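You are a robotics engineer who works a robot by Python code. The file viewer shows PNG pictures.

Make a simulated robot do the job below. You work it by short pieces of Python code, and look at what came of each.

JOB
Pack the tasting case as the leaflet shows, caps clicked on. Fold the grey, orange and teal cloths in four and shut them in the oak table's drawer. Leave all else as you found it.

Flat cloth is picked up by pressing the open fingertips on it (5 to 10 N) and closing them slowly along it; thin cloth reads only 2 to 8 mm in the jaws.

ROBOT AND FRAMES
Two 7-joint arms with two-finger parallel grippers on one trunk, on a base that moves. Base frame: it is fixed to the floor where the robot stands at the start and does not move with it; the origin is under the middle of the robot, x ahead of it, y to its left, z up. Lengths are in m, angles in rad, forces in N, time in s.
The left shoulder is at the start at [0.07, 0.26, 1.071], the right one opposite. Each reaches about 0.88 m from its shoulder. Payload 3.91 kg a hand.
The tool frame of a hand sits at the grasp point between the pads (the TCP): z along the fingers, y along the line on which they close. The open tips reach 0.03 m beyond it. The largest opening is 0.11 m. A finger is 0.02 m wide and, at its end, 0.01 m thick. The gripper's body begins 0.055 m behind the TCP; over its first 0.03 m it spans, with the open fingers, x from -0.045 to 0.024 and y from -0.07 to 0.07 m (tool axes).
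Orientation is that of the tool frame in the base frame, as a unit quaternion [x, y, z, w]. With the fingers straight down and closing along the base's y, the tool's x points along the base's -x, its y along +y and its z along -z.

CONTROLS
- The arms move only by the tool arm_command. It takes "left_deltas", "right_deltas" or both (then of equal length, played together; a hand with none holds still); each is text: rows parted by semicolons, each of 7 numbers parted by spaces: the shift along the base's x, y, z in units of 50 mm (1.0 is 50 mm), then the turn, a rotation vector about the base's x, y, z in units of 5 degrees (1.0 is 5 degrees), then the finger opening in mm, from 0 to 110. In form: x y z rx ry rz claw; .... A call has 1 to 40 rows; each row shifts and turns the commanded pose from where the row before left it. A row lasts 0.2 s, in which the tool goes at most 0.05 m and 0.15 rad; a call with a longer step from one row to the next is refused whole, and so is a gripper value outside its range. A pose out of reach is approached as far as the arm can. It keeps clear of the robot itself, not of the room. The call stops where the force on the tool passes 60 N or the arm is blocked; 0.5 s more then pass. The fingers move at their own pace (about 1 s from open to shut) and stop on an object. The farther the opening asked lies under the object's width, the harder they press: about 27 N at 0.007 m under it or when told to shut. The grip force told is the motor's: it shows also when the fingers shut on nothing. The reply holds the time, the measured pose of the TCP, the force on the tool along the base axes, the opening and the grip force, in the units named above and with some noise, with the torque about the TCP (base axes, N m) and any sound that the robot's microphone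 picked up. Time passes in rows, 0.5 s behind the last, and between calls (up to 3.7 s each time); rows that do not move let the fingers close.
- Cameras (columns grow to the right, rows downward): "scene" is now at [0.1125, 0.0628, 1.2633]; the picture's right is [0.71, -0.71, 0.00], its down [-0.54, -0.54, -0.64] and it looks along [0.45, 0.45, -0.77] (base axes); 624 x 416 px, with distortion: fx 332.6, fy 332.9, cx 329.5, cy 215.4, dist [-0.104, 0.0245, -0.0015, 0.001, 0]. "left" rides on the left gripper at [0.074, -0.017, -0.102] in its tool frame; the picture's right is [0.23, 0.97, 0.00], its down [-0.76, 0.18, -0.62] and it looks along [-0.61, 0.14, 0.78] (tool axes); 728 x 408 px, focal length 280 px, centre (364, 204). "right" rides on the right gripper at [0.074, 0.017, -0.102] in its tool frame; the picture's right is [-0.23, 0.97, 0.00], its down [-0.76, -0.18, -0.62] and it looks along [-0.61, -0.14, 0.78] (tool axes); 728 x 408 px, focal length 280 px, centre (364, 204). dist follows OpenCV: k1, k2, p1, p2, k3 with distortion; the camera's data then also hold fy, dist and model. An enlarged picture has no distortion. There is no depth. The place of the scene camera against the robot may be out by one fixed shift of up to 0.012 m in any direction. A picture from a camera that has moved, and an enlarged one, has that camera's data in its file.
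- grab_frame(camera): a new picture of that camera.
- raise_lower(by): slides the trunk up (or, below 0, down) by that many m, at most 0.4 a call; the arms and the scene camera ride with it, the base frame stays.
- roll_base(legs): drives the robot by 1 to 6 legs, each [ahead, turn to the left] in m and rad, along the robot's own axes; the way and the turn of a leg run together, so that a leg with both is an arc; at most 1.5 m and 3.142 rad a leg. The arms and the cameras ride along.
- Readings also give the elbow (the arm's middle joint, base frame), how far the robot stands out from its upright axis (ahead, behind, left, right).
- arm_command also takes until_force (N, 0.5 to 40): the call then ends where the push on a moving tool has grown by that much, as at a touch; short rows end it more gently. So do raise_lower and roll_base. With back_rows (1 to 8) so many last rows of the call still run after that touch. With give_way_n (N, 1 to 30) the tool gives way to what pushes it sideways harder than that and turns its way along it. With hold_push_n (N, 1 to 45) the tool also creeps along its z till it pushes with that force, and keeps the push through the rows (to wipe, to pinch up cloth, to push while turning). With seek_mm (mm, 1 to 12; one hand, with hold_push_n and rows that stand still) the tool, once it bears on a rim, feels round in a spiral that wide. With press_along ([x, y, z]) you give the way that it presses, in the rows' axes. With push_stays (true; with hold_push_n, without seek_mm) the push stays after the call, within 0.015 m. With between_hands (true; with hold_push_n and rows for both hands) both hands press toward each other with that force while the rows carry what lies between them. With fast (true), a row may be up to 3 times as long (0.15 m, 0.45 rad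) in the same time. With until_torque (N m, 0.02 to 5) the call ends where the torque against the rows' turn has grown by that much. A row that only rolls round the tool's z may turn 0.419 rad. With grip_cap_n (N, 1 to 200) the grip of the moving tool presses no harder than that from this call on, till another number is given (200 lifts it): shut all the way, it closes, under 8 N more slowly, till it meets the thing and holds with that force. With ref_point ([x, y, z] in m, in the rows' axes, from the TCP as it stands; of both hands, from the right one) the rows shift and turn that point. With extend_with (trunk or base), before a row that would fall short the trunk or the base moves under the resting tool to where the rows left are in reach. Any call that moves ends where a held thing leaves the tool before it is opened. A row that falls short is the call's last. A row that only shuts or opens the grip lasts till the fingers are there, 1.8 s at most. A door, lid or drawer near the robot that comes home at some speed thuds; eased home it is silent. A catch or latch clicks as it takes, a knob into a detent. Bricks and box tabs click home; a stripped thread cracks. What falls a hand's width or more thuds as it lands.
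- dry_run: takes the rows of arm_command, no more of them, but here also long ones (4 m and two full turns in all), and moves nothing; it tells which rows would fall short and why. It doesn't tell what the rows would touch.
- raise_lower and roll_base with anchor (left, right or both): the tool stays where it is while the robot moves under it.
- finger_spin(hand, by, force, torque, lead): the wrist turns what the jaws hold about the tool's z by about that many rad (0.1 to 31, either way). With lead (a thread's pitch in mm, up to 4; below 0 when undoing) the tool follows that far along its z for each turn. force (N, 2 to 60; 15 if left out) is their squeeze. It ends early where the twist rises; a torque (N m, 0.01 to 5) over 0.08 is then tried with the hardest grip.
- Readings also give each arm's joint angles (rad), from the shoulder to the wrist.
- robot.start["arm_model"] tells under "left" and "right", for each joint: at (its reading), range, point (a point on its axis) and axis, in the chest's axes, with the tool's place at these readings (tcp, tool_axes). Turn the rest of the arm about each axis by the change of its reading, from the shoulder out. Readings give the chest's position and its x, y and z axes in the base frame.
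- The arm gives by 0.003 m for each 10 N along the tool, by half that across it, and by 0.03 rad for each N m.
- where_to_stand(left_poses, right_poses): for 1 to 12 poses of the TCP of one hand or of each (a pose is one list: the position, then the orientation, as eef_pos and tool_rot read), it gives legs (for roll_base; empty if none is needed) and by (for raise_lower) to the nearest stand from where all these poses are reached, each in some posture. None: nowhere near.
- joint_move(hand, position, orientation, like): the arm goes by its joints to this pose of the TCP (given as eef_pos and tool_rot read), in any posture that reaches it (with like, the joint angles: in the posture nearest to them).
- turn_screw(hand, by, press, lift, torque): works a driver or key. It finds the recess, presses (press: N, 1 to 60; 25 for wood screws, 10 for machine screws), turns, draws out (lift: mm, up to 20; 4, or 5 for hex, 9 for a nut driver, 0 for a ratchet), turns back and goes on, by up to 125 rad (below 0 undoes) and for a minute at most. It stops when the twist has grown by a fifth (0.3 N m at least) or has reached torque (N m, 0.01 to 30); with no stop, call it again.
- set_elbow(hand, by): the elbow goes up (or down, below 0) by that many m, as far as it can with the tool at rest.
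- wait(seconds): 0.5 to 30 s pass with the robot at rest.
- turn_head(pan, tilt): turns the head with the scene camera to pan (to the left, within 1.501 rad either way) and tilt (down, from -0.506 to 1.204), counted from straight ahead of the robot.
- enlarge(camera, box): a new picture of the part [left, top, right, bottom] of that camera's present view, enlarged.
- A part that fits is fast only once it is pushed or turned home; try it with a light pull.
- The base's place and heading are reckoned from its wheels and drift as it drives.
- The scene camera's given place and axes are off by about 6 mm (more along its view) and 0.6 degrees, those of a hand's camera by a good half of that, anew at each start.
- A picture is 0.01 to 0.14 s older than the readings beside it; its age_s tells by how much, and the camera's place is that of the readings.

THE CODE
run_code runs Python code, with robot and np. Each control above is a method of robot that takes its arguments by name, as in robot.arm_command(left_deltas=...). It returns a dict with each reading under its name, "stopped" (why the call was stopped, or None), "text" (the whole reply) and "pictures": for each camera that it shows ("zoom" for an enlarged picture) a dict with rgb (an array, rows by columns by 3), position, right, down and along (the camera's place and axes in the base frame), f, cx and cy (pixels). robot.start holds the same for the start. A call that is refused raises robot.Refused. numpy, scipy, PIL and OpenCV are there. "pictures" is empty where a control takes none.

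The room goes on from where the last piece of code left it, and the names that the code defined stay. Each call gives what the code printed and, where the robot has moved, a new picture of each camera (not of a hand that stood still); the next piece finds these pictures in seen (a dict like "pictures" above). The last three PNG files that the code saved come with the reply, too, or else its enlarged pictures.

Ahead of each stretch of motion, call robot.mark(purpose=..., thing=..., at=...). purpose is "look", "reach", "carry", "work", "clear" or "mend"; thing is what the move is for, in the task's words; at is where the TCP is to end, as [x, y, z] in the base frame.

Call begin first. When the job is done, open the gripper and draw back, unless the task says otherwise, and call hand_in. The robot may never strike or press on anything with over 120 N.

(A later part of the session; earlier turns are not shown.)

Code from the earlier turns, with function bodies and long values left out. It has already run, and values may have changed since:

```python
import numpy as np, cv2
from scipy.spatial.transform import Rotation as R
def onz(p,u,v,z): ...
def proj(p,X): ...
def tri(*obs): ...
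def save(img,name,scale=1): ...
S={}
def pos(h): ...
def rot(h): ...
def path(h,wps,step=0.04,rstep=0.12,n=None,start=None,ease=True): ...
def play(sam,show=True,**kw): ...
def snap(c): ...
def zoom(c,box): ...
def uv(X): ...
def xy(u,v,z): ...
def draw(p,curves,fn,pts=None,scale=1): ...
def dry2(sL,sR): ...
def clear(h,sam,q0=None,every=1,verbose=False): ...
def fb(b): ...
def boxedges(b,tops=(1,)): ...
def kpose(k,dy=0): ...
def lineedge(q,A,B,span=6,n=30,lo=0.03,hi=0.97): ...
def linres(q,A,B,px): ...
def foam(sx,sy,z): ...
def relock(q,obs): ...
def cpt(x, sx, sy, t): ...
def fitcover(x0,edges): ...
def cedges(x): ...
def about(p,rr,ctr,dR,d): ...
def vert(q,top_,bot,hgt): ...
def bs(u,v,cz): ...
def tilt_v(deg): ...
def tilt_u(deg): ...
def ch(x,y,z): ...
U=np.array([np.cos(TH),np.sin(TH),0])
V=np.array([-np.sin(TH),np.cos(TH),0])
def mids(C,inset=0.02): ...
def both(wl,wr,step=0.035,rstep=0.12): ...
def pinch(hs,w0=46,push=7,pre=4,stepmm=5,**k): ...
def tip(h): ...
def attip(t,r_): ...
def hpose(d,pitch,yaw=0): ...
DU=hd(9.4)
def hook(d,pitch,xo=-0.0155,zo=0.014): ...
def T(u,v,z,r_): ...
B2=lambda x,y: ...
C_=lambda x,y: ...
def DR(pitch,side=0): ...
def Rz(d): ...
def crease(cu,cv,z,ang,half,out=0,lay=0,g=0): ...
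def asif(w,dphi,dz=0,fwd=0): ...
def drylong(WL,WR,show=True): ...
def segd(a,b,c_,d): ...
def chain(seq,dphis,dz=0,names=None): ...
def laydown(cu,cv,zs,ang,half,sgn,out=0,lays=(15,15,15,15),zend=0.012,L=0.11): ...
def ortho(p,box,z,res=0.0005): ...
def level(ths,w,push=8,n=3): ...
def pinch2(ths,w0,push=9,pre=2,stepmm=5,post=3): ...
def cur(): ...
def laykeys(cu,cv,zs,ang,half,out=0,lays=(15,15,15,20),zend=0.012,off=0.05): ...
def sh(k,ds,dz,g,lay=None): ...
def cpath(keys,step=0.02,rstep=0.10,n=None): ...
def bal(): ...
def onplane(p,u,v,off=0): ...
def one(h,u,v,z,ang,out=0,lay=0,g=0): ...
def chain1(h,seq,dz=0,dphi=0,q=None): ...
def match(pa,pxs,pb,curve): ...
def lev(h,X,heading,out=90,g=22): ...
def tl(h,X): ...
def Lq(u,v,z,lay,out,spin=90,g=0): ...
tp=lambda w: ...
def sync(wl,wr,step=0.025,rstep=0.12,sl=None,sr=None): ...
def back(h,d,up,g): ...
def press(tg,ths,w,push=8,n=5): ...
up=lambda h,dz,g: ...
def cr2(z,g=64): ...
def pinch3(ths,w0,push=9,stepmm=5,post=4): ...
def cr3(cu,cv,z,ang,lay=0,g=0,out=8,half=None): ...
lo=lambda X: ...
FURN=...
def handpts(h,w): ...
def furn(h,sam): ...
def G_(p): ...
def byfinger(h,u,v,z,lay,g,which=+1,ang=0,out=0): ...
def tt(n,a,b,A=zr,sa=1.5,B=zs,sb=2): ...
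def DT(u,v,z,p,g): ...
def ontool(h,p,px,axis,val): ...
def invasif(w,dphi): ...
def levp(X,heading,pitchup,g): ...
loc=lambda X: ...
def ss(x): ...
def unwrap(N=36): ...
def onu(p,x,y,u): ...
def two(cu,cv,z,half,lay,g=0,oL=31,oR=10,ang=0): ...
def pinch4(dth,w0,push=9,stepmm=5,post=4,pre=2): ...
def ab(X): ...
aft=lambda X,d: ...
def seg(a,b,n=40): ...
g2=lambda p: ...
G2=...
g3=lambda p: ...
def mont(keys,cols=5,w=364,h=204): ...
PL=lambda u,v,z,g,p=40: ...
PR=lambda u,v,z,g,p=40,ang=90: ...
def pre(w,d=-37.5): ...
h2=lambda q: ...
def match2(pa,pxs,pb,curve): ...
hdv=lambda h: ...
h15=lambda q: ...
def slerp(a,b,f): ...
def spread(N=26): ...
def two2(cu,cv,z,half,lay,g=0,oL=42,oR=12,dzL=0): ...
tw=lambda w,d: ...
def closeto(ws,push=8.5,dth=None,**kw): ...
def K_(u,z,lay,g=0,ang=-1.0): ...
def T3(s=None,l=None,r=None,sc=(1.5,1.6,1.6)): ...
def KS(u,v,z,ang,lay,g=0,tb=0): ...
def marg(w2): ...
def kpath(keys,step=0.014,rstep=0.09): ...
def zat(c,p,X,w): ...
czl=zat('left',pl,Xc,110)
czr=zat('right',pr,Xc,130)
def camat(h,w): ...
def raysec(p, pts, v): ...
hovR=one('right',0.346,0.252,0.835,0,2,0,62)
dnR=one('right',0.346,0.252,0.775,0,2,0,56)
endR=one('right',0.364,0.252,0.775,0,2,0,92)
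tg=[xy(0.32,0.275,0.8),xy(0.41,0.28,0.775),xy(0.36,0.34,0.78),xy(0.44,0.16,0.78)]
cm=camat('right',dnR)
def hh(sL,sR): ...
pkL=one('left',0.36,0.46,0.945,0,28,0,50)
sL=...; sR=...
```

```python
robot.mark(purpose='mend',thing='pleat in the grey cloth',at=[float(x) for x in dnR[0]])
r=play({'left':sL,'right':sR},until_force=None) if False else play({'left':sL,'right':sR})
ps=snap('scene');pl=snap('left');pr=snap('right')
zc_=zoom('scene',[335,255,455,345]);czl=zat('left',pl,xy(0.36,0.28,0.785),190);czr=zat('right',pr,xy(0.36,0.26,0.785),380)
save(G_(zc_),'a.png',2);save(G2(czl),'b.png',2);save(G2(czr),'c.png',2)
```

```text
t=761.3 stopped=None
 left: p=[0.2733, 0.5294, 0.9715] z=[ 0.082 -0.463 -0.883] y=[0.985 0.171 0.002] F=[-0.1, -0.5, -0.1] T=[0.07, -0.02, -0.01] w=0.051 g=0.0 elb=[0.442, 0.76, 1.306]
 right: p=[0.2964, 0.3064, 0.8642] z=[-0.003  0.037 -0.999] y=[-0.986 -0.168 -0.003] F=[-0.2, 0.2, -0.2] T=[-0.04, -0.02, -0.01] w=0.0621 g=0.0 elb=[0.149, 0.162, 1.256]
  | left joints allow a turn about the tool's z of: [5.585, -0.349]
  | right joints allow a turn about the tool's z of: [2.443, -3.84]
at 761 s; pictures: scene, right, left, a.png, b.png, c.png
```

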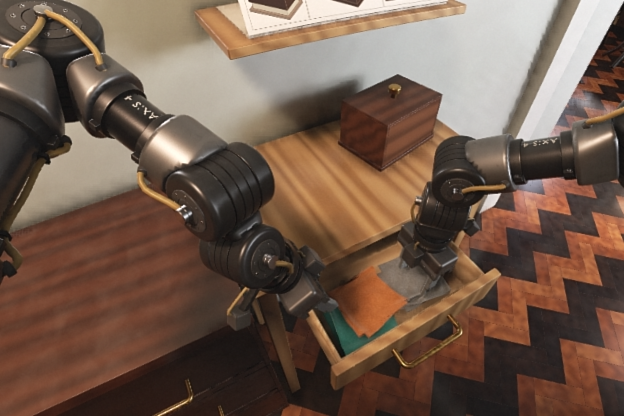

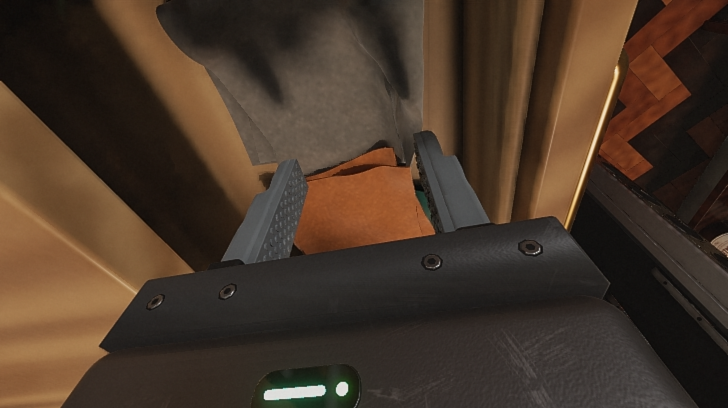

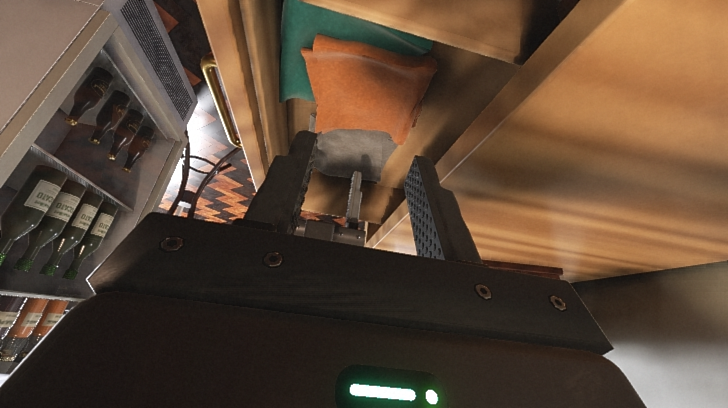

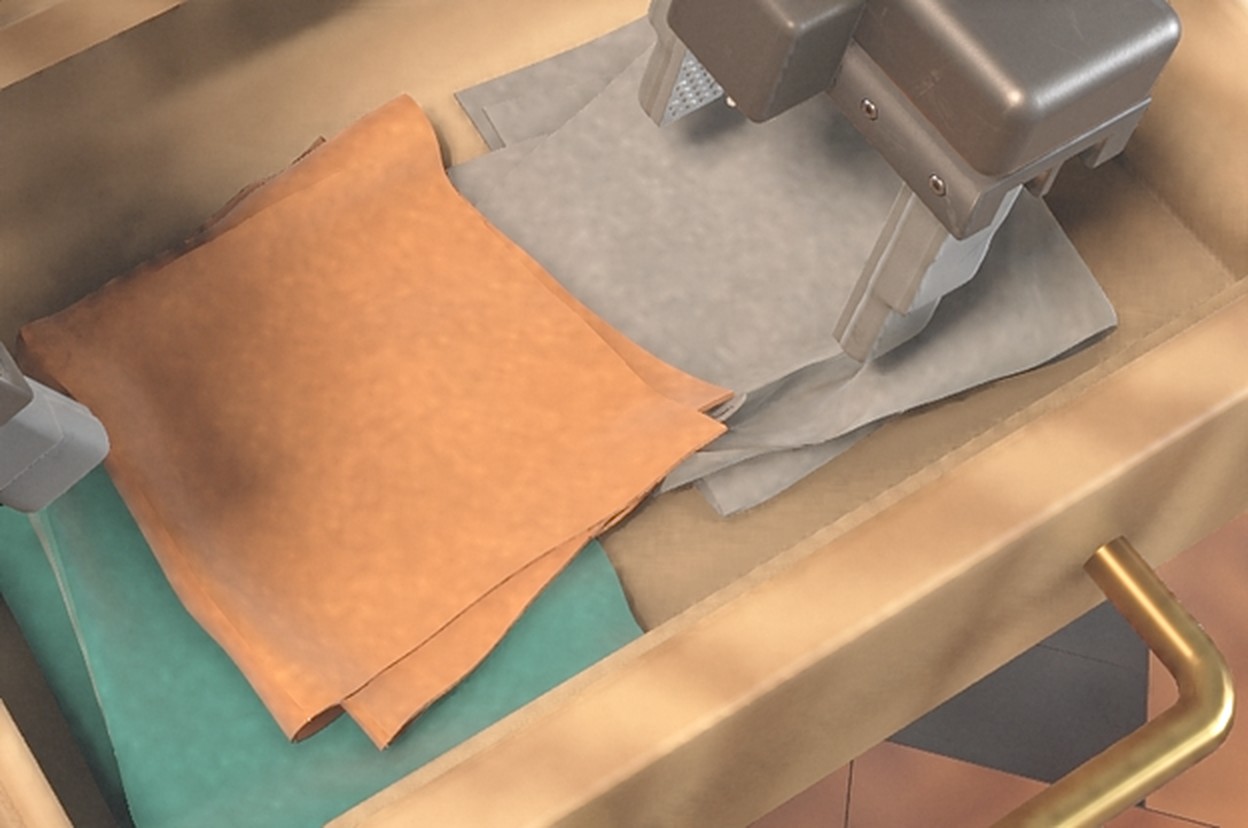

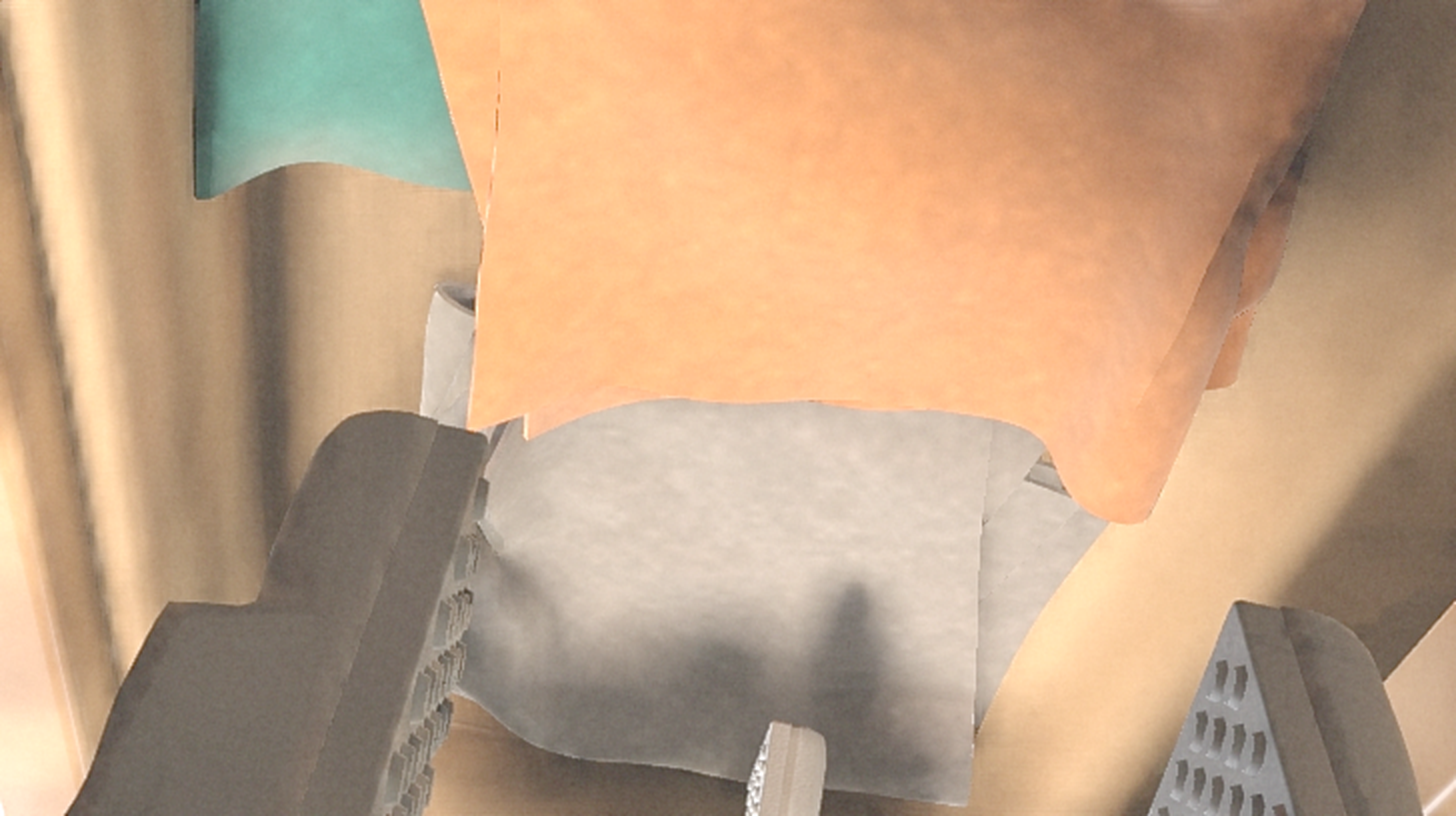

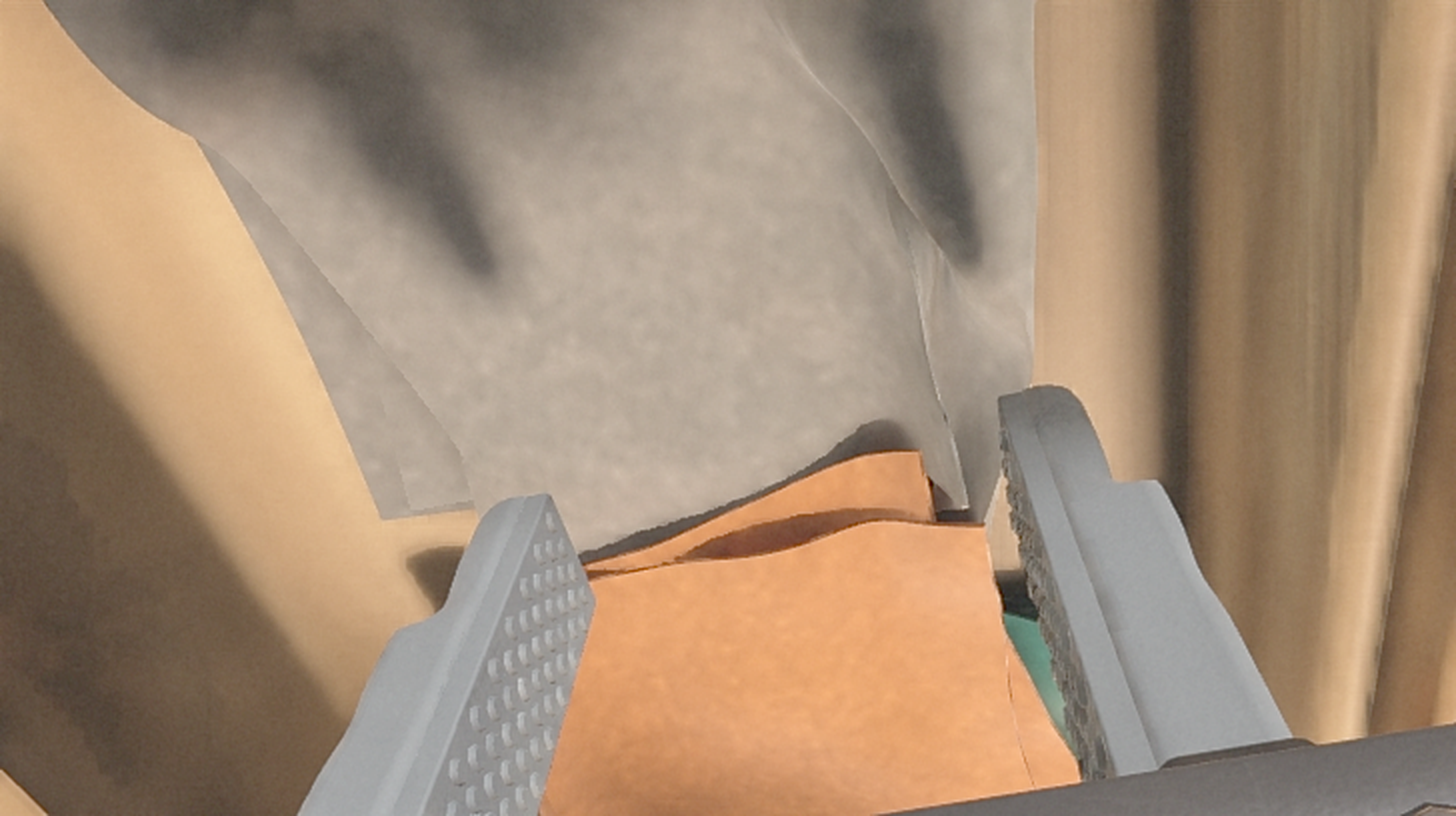

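```python
Xf=xy(0.44,0.32,0.778)
ze1=zat('scene',ps,Xf,70);ze2=zat('left',pl,Xf,122)
save(G_(ze1),'a.png',2);save(G_(ze2),'b.png',2)
def foot(w):
    o=[];g=w[2]/1000
    for sy in(-1,1):
        c=[(-0.01,g/2),(0.01,g/2),(0.01,g/2+0.01),(-0.01,g/2+0.01),(-0.01,g/2)]
        P=[]
        for a,b in zip(c,c[1:]):
            for t in np.linspace(0,1,10): P.append((a[0]+t*(b[0]-a[0]),sy*(a[1]+t*(b[1]-a[1])),0.03))
        o.append(w[0]+w[1].apply(np.array(P)))
    return o
draw(G2(czr),foot(dnR)+foot(endR)+foot(one('right',0.346,0.252,0.795,0,2,0,56)),'c.png',scale=2)
print(uv(onz(zc_,322/2,138/2,0.773)),uv(onz(czl,1235/2,385/2,0.773)),tri((zc_,161,69),(czl,617.5,192.5)))
print(uv(tri((zc_,405/2,95/2),(czl,1145/2,520/2))[0]))
```

```text
[0.4545 0.3112 0.773 ] [0.4452 0.3009 0.773 ] (array([0.3799, 0.391 , 0.7918]), [0.0036, 0.0036])
[0.4335 0.3012 0.8078]
at 761 s; pictures: a.png, b.png, c.png
```

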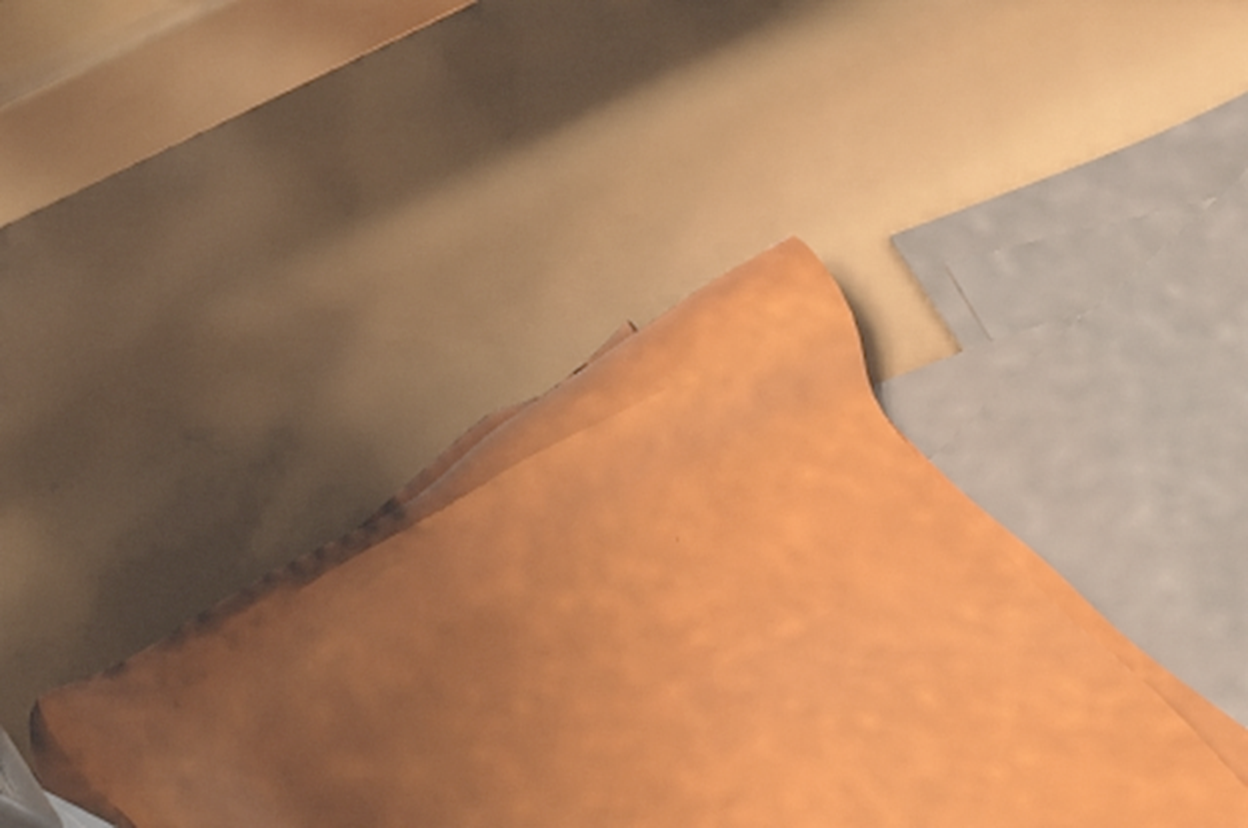

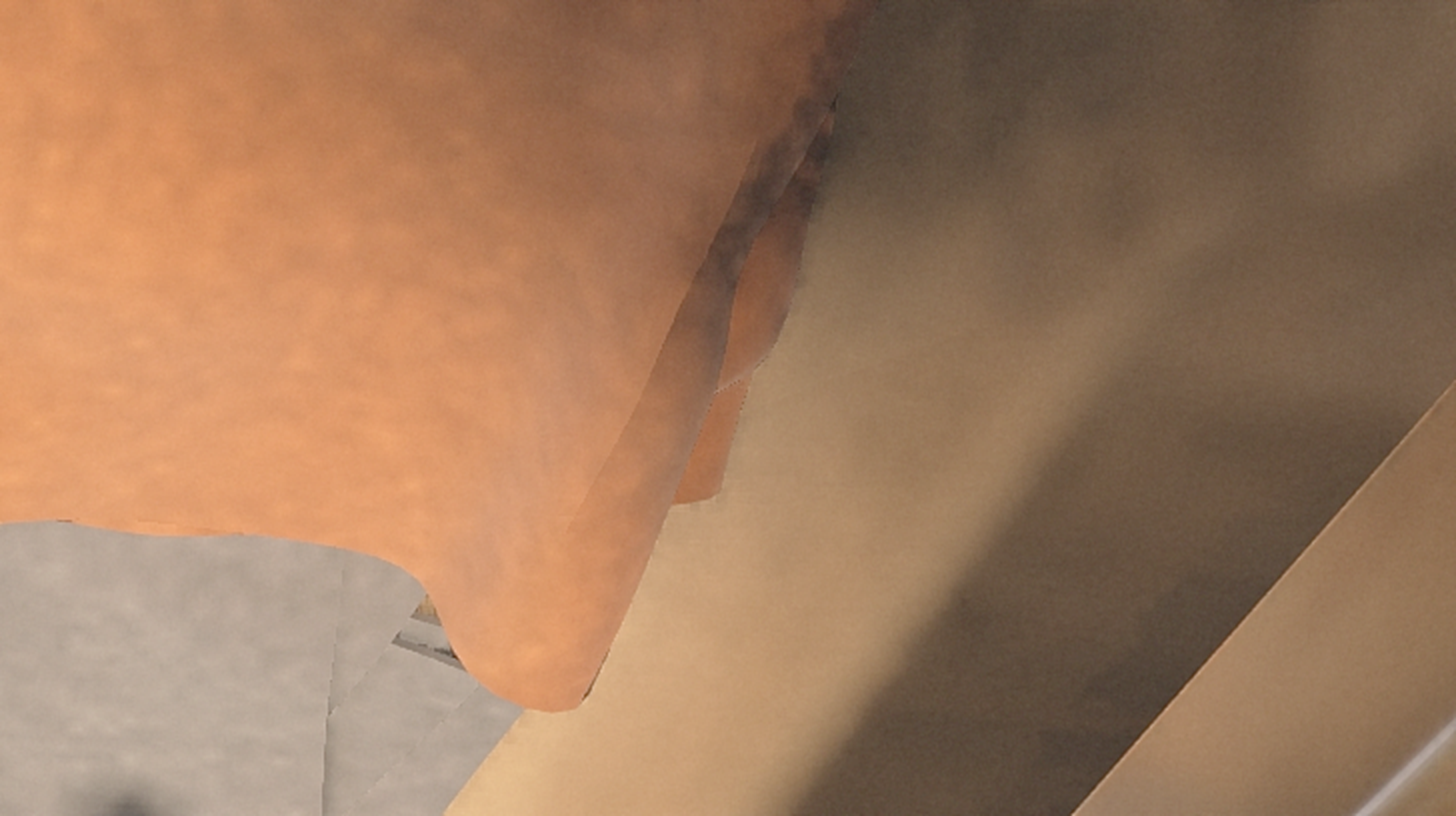

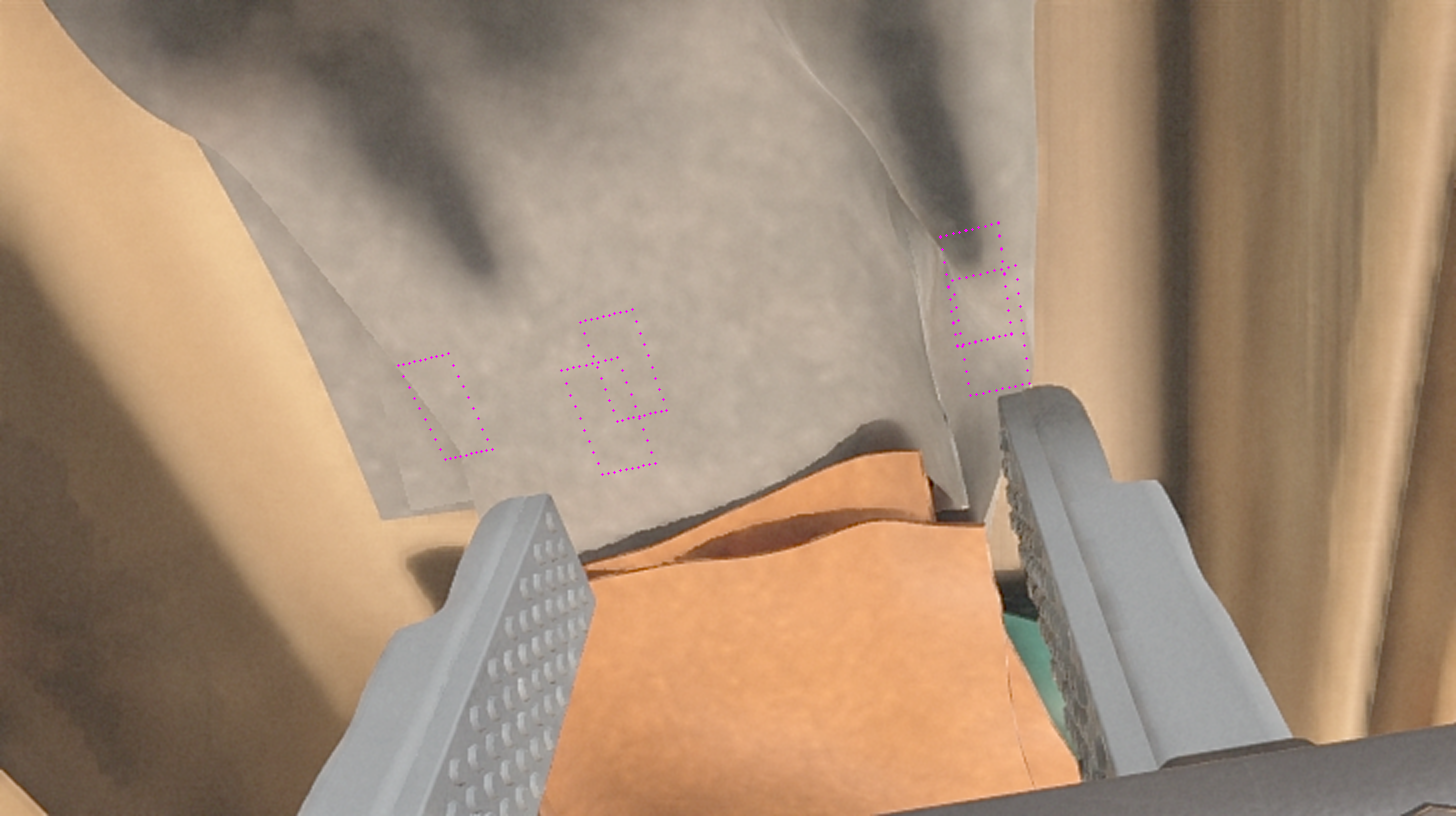

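```python
T0={h:np.array(S[h+'_ft_torque']) for h in('left','right')}
w1=one('right',0.3465,0.251,0.797,0,2,0,60);w2=one('right',0.347,0.251,0.779,0,2,0,56)
s=path('right',[w1,w2],step=0.011)
furn('right',s)
r=play({'right':s},until_force=8)
r=play({'right':[(pos('right'),rot('right'),56)]*5},hold_push_n=6);bal()
ps=snap('scene');pl=snap('left');pr=snap('right')
zc_=zoom('scene',[355,258,445,322]);czl=zat('left',pl,xy(0.36,0.27,0.785),160);czr=zat('right',pr,xy(0.365,0.255,0.78),420)
save(G_(zc_),'a.png',2);save(G_(czl),'b.png',2);save(G2(czr),'c.png',2)
```

```text
right {'table': (0.025, 7), 'panel': (0.009, 7), 'fwall': (0.014, 7), 'lwall': (0.183, 7), 'rwall': (0.051, 7), 'cab': (0.29, 2)}
t=764.0 stopped=None
 left: p=[0.2733, 0.5294, 0.9716] z=[ 0.082 -0.463 -0.883] y=[0.985 0.171 0.002] F=[-0.4, -0.5, 0.0] T=[0.07, -0.06, 0.0] w=0.051 g=0.2 elb=[0.442, 0.76, 1.306]
 right: p=[0.2988, 0.3063, 0.8096] z=[-0.007  0.029 -1.   ] y=[-0.986 -0.168  0.002] F=[-0.4, 0.6, 1.2] T=[-0.06, -0.06, -0.01] w=0.0562 g=0.1 elb=[0.157, 0.176, 1.216]
  | right joints allow a turn about the tool's z of: [2.443, -3.84]
t=765.3 stopped=None
 left: p=[0.2728, 0.5297, 0.9716] z=[ 0.082 -0.463 -0.883] y=[0.985 0.171 0.002] F=[-0.4, -0.5, -0.1] T=[0.07, -0.06, 0.0] w=0.051 g=0.0 elb=[0.442, 0.76, 1.306]
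 right: p=[0.299, 0.3064, 0.8088] z=[-0.005  0.028 -1.   ] y=[-0.986 -0.168  0.   ] F=[-0.9, -0.2, 5.0] T=[0.0, -0.04, 0.01] w=0.0559 g=0.0 elb=[0.157, 0.176, 1.215]
  | right joints allow a turn about the tool's z of: [2.443, -3.84]
left F [-0.4 -0.5 -0.1] T about crease -0.039 centre of pressure (far +) -0.5218 tip [0.3599 0.4608 0.9451] y.z 0.0025
right F [-0.9 -0.2  5. ] T about crease -0.026 centre of pressure (far +) 0.0107 tip [0.3472 0.2513 0.7788] y.z 0.0004
at 765 s; pictures: scene, right, a.png, b.png, c.png
```

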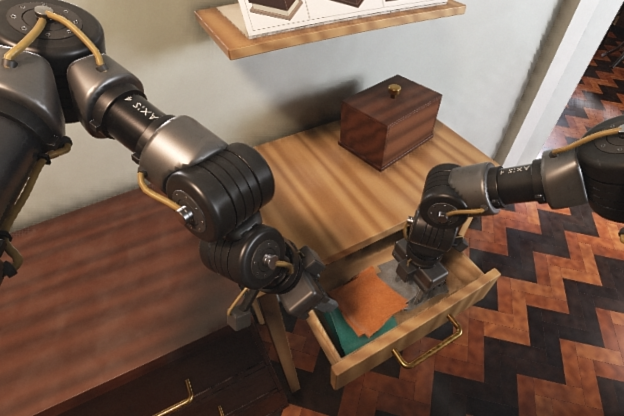

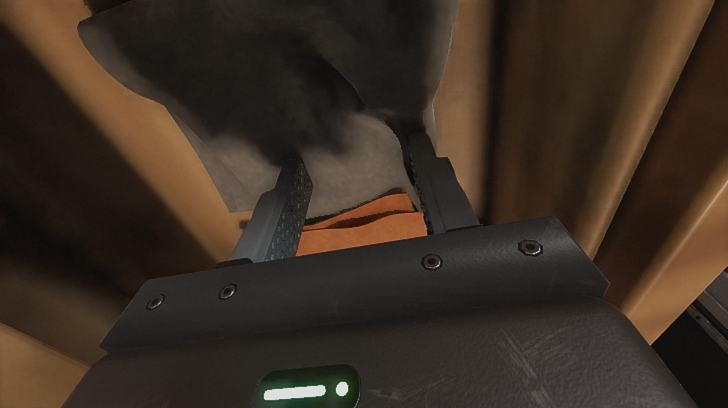

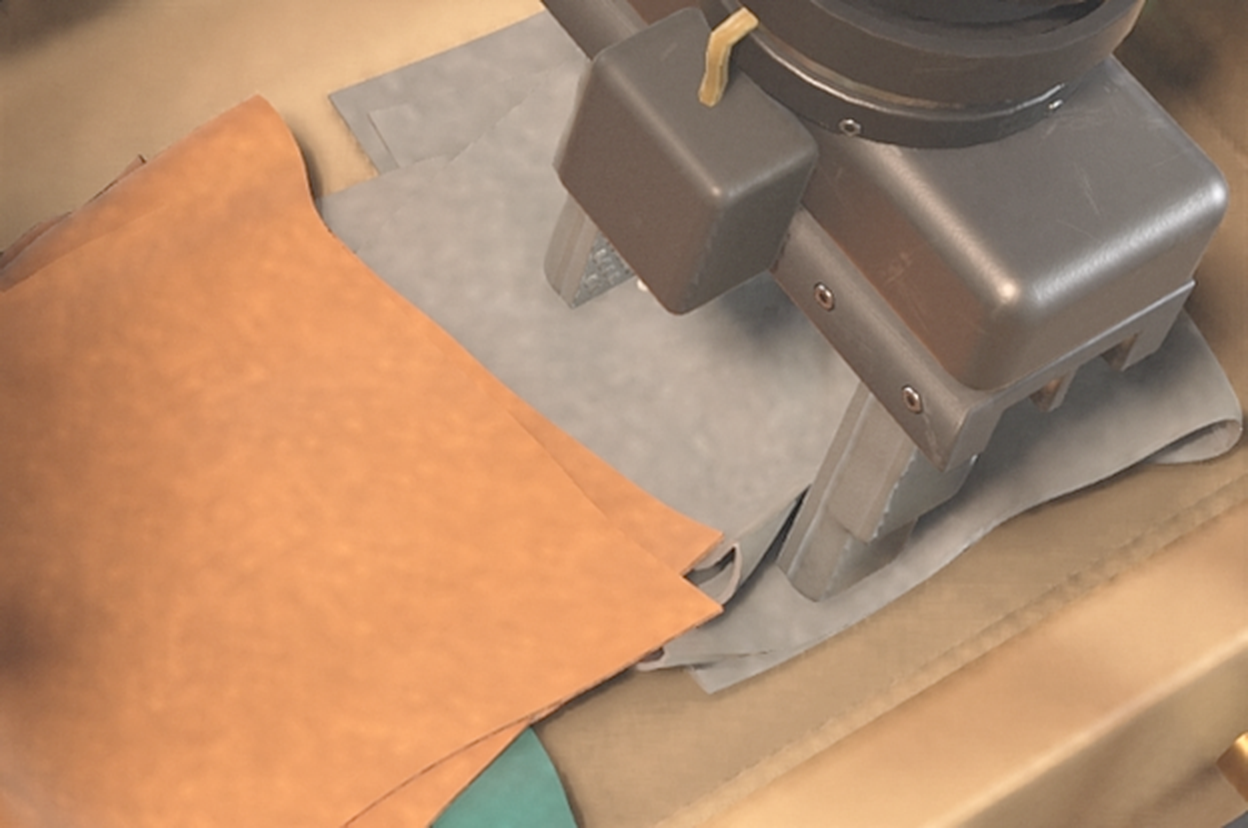

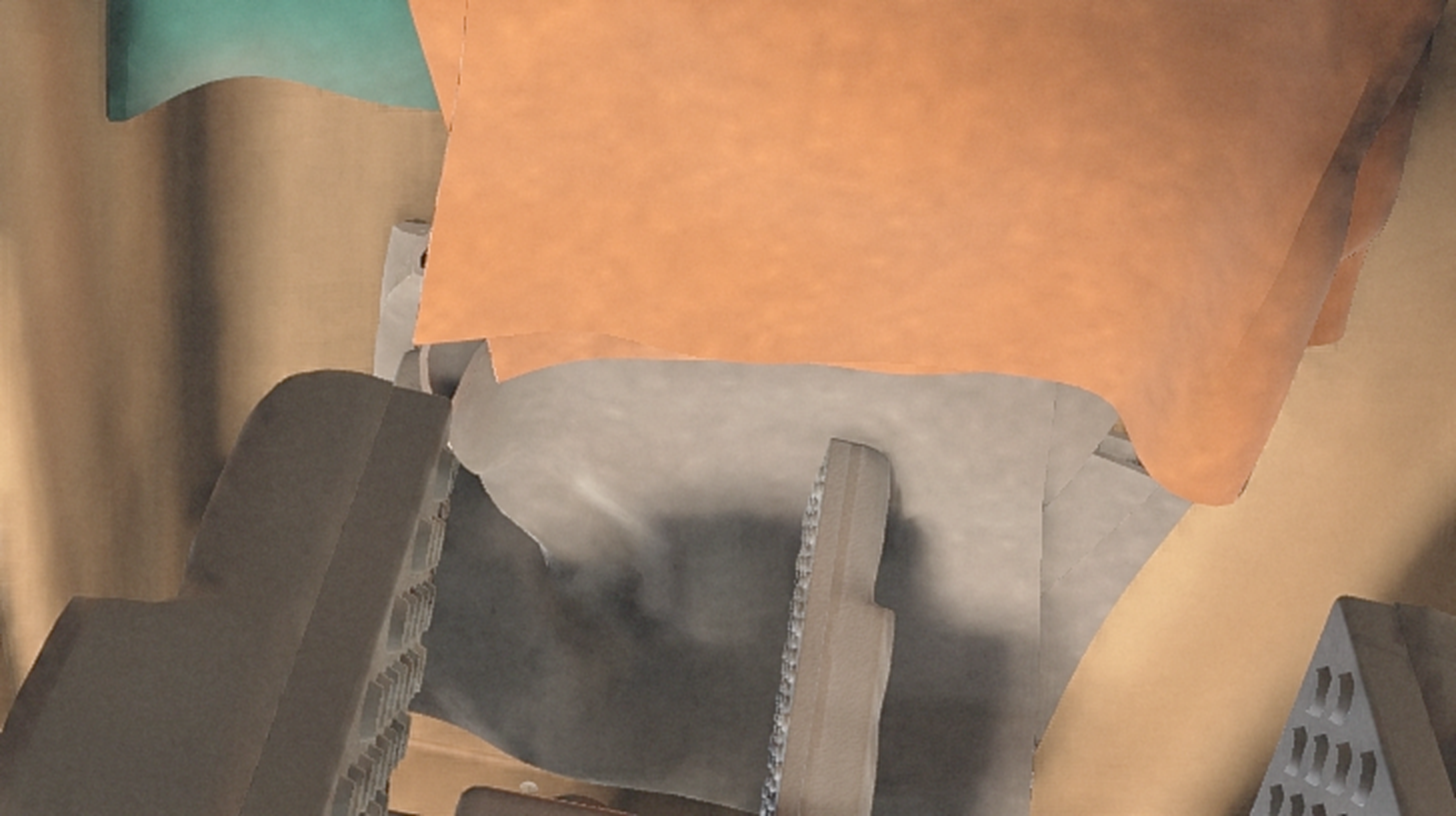

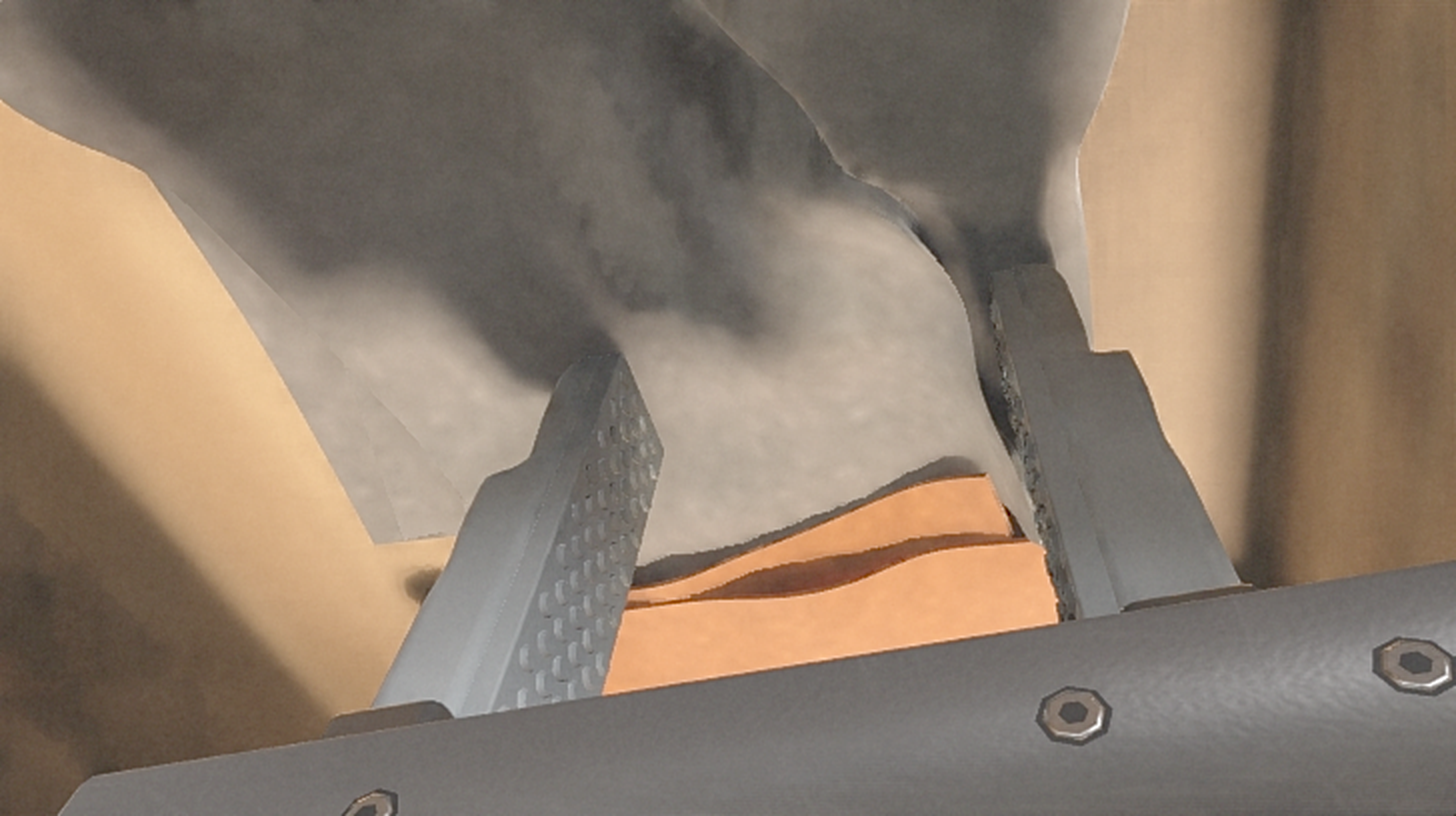

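```python
tg={'right':(pos('right'),rot('right'))}
press(tg,{'right':-0.016},56,push=7,n=4)
```

```text
left F [-0.2 -0.3  0. ] T about crease -0.016 centre of pressure (far +) inf tip [0.3598 0.4608 0.9452] y.z 0.0034
right F [-0.8 -0.2  5.2] T about crease 0.043 centre of pressure (far +) -0.0036 tip [0.3472 0.2514 0.7788] y.z -0.0098
at 766 s; pictures: scene
```

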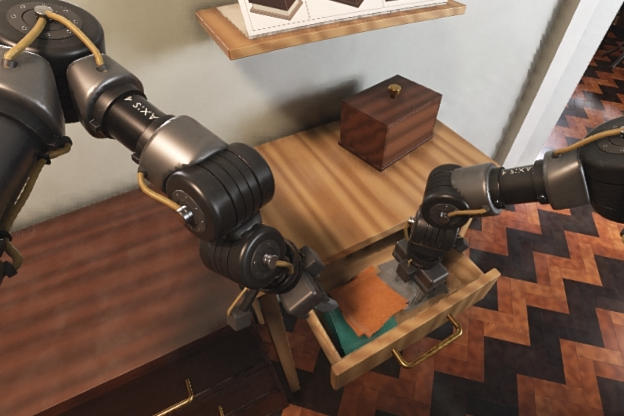

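```python
def spread(g0,g1,th=0,push=6.5):
    t0=tip('right');r0=rot('right');x=r0.apply([1,0,0]);n=int(round((g1-g0)/2));s=[]
    for i in range(1,n+1):
        r_=R.from_rotvec(x*np.sign(x@V)*th*min(1,i/3))*r0
        s.append((attip(t0+U*0.001*i,r_)[0],r_,float(g0+4*((i+1)//2))))
    s+=[s[-1]]
    furn('right',s);return play({'right':s},hold_push_n=push)
r=spread(56,76,-0.006);bal()
ps=snap('scene');pl=snap('left');pr=snap('right')
zc_=zoom('scene',[355,258,445,322]);czl=zat('left',pl,xy(0.36,0.27,0.785),160);czr=zat('right',pr,xy(0.375,0.255,0.78),420)
save(G_(zc_),'a.png',2);save(G_(czl),'b.png',2);save(G2(czr),'c.png',2)
```

```text
right {'table': (0.017, 10), 'panel': (0.009, 0), 'fwall': (0.013, 2), 'lwall': (0.182, 10), 'rwall': (0.051, 0), 'cab': (0.289, 0)}
t=768.9 stopped=None
 left: p=[0.2727, 0.5297, 0.9719] z=[ 0.084 -0.464 -0.882] y=[0.985 0.172 0.003] F=[-0.3, -0.4, -0.1] T=[0.05, -0.04, 0.01] w=0.051 g=0.0 elb=[0.442, 0.76, 1.306]
 right: p=[0.3071, 0.308, 0.8089] z=[ 0.009  0.032 -0.999] y=[-0.985 -0.17  -0.014] F=[-2.5, -0.7, 7.4] T=[-0.07, 0.17, -0.01] w=0.0759 g=0.1 elb=[0.1589, 0.179, 1.214]
  | right joints allow a turn about the tool's z of: [2.618, -3.84]
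left F [-0.3 -0.4 -0.1] T about crease -0.024 centre of pressure (far +) -0.3343 tip [0.3598 0.4608 0.9454] y.z 0.0034
right F [-2.5 -0.7  7.4] T about crease 0.192 centre of pressure (far +) -0.0155 tip [0.3559 0.2515 0.7789] y.z -0.0139
at 769 s; pictures: scene, right, a.png, b.png, c.png
```

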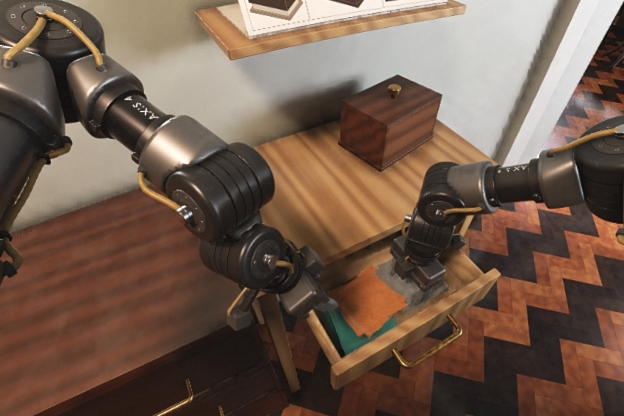

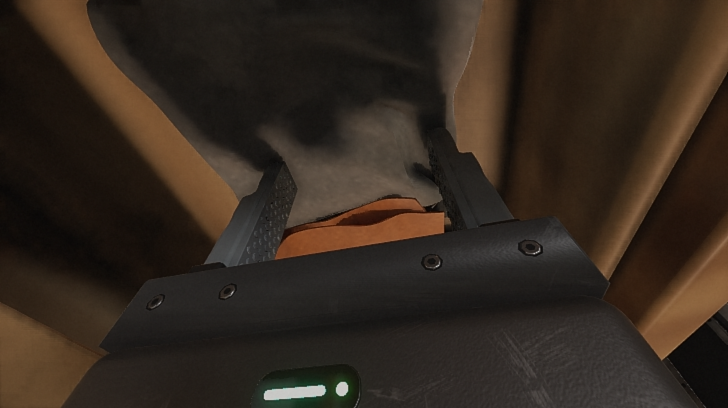

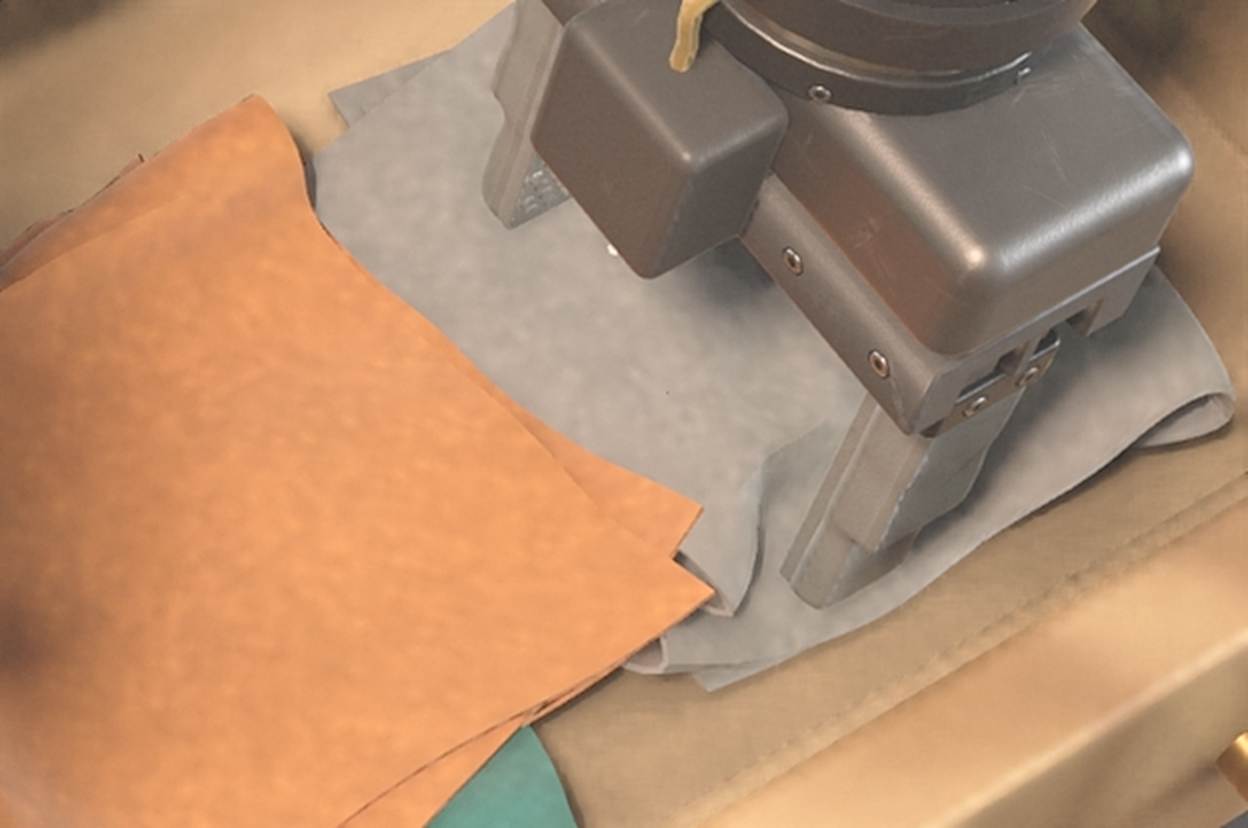

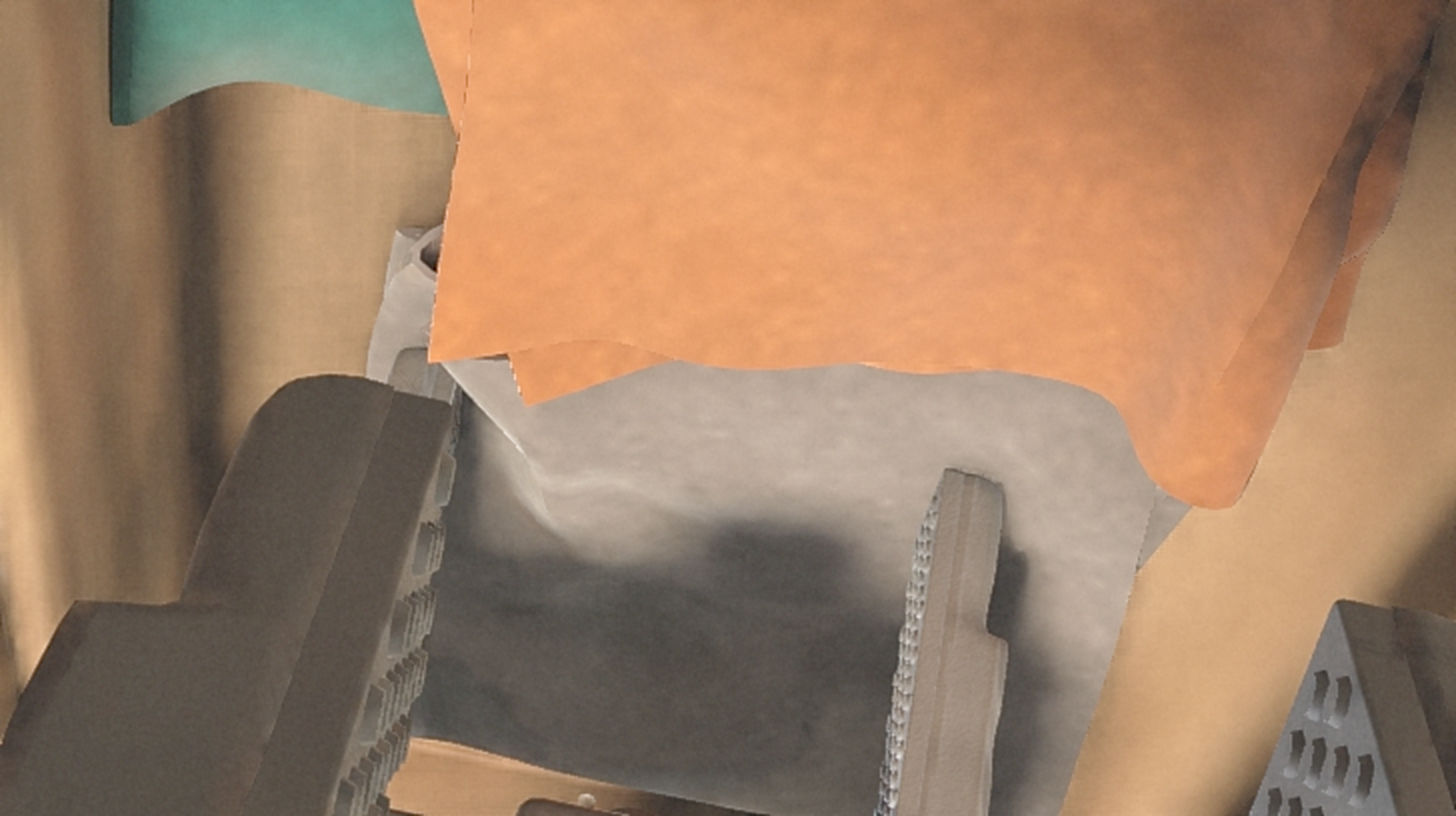

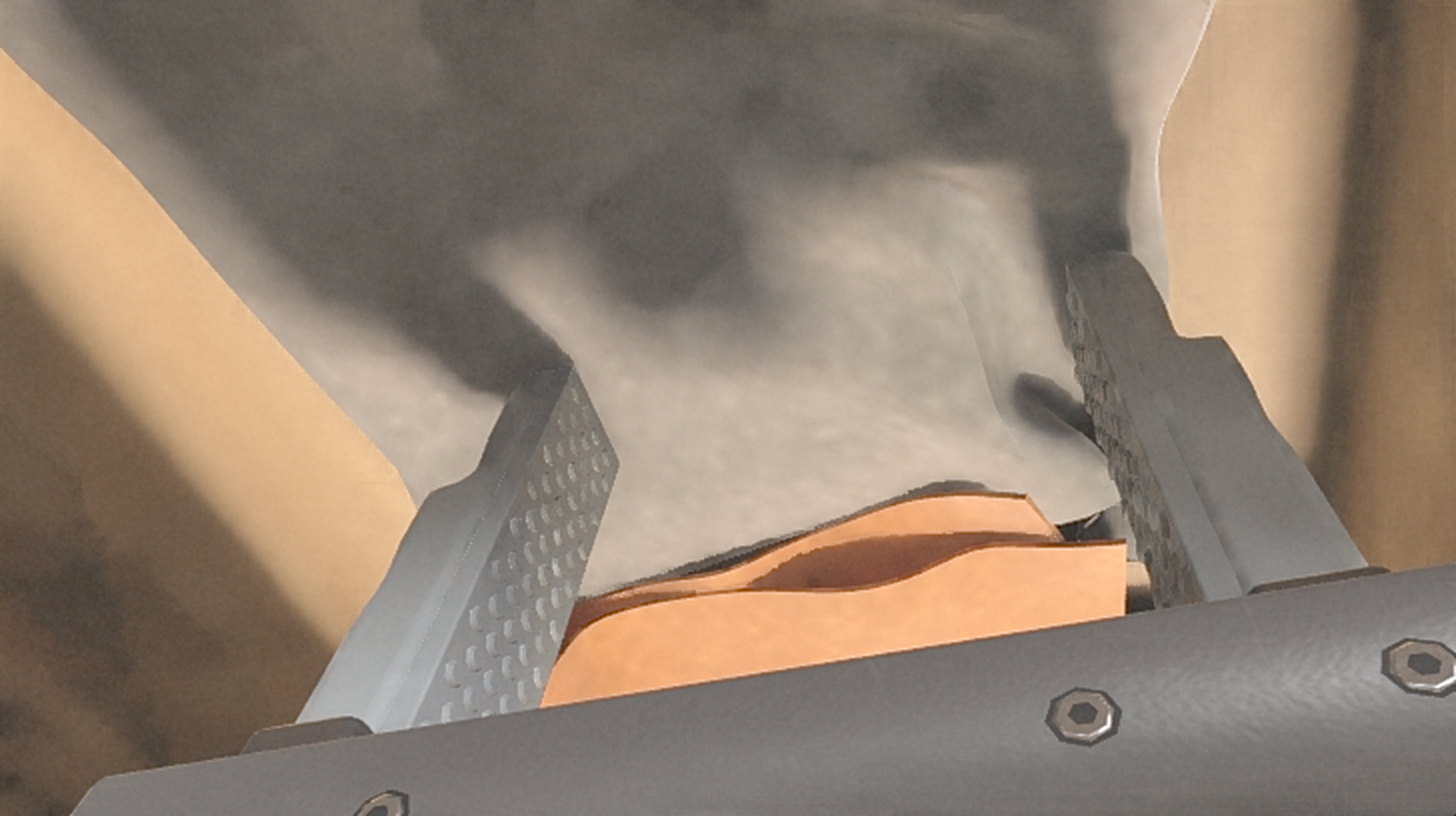

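```python
r=spread(76,88,0.0);bal()
ps=snap('scene');pl=snap('left');pr=snap('right')
zc_=zoom('scene',[355,255,445,319]);czl=zat('left',pl,xy(0.36,0.27,0.785),160);czr=zat('right',pr,xy(0.375,0.255,0.78),420)
save(G_(zc_),'a.png',2);save(G_(czl),'b.png',2);save(G2(czr),'c.png',2)
```

```text
right {'table': (0.012, 6), 'panel': (0.018, 0), 'fwall': (0.015, 0), 'lwall': (0.182, 6), 'rwall': (0.051, 0), 'cab': (0.289, 0)}
t=770.6 stopped=None
 left: p=[0.2728, 0.5297, 0.9719] z=[ 0.084 -0.464 -0.882] y=[0.985 0.172 0.003] F=[-0.1, -0.3, 0.1] T=[0.06, -0.03, -0.02] w=0.051 g=0.2 elb=[0.442, 0.76, 1.306]
 right: p=[0.3136, 0.309, 0.8091] z=[ 0.011  0.032 -0.999] y=[-0.985 -0.17  -0.017] F=[-2.4, -0.5, 7.5] T=[-0.09, 0.26, -0.01] w=0.0886 g=0.0 elb=[0.161, 0.183, 1.213]
  | right joints allow a turn about the tool's z of: [2.618, -3.84]
left F [-0.1 -0.3  0.1] T about crease -0.002 centre of pressure (far +) 0.0643 tip [0.3599 0.4608 0.9454] y.z 0.0034
right F [-2.4 -0.5  7.5] T about crease 0.284 centre of pressure (far +) -0.0281 tip [0.3626 0.2514 0.7791] y.z -0.0167
at 771 s; pictures: scene, right, a.png, b.png, c.png
```

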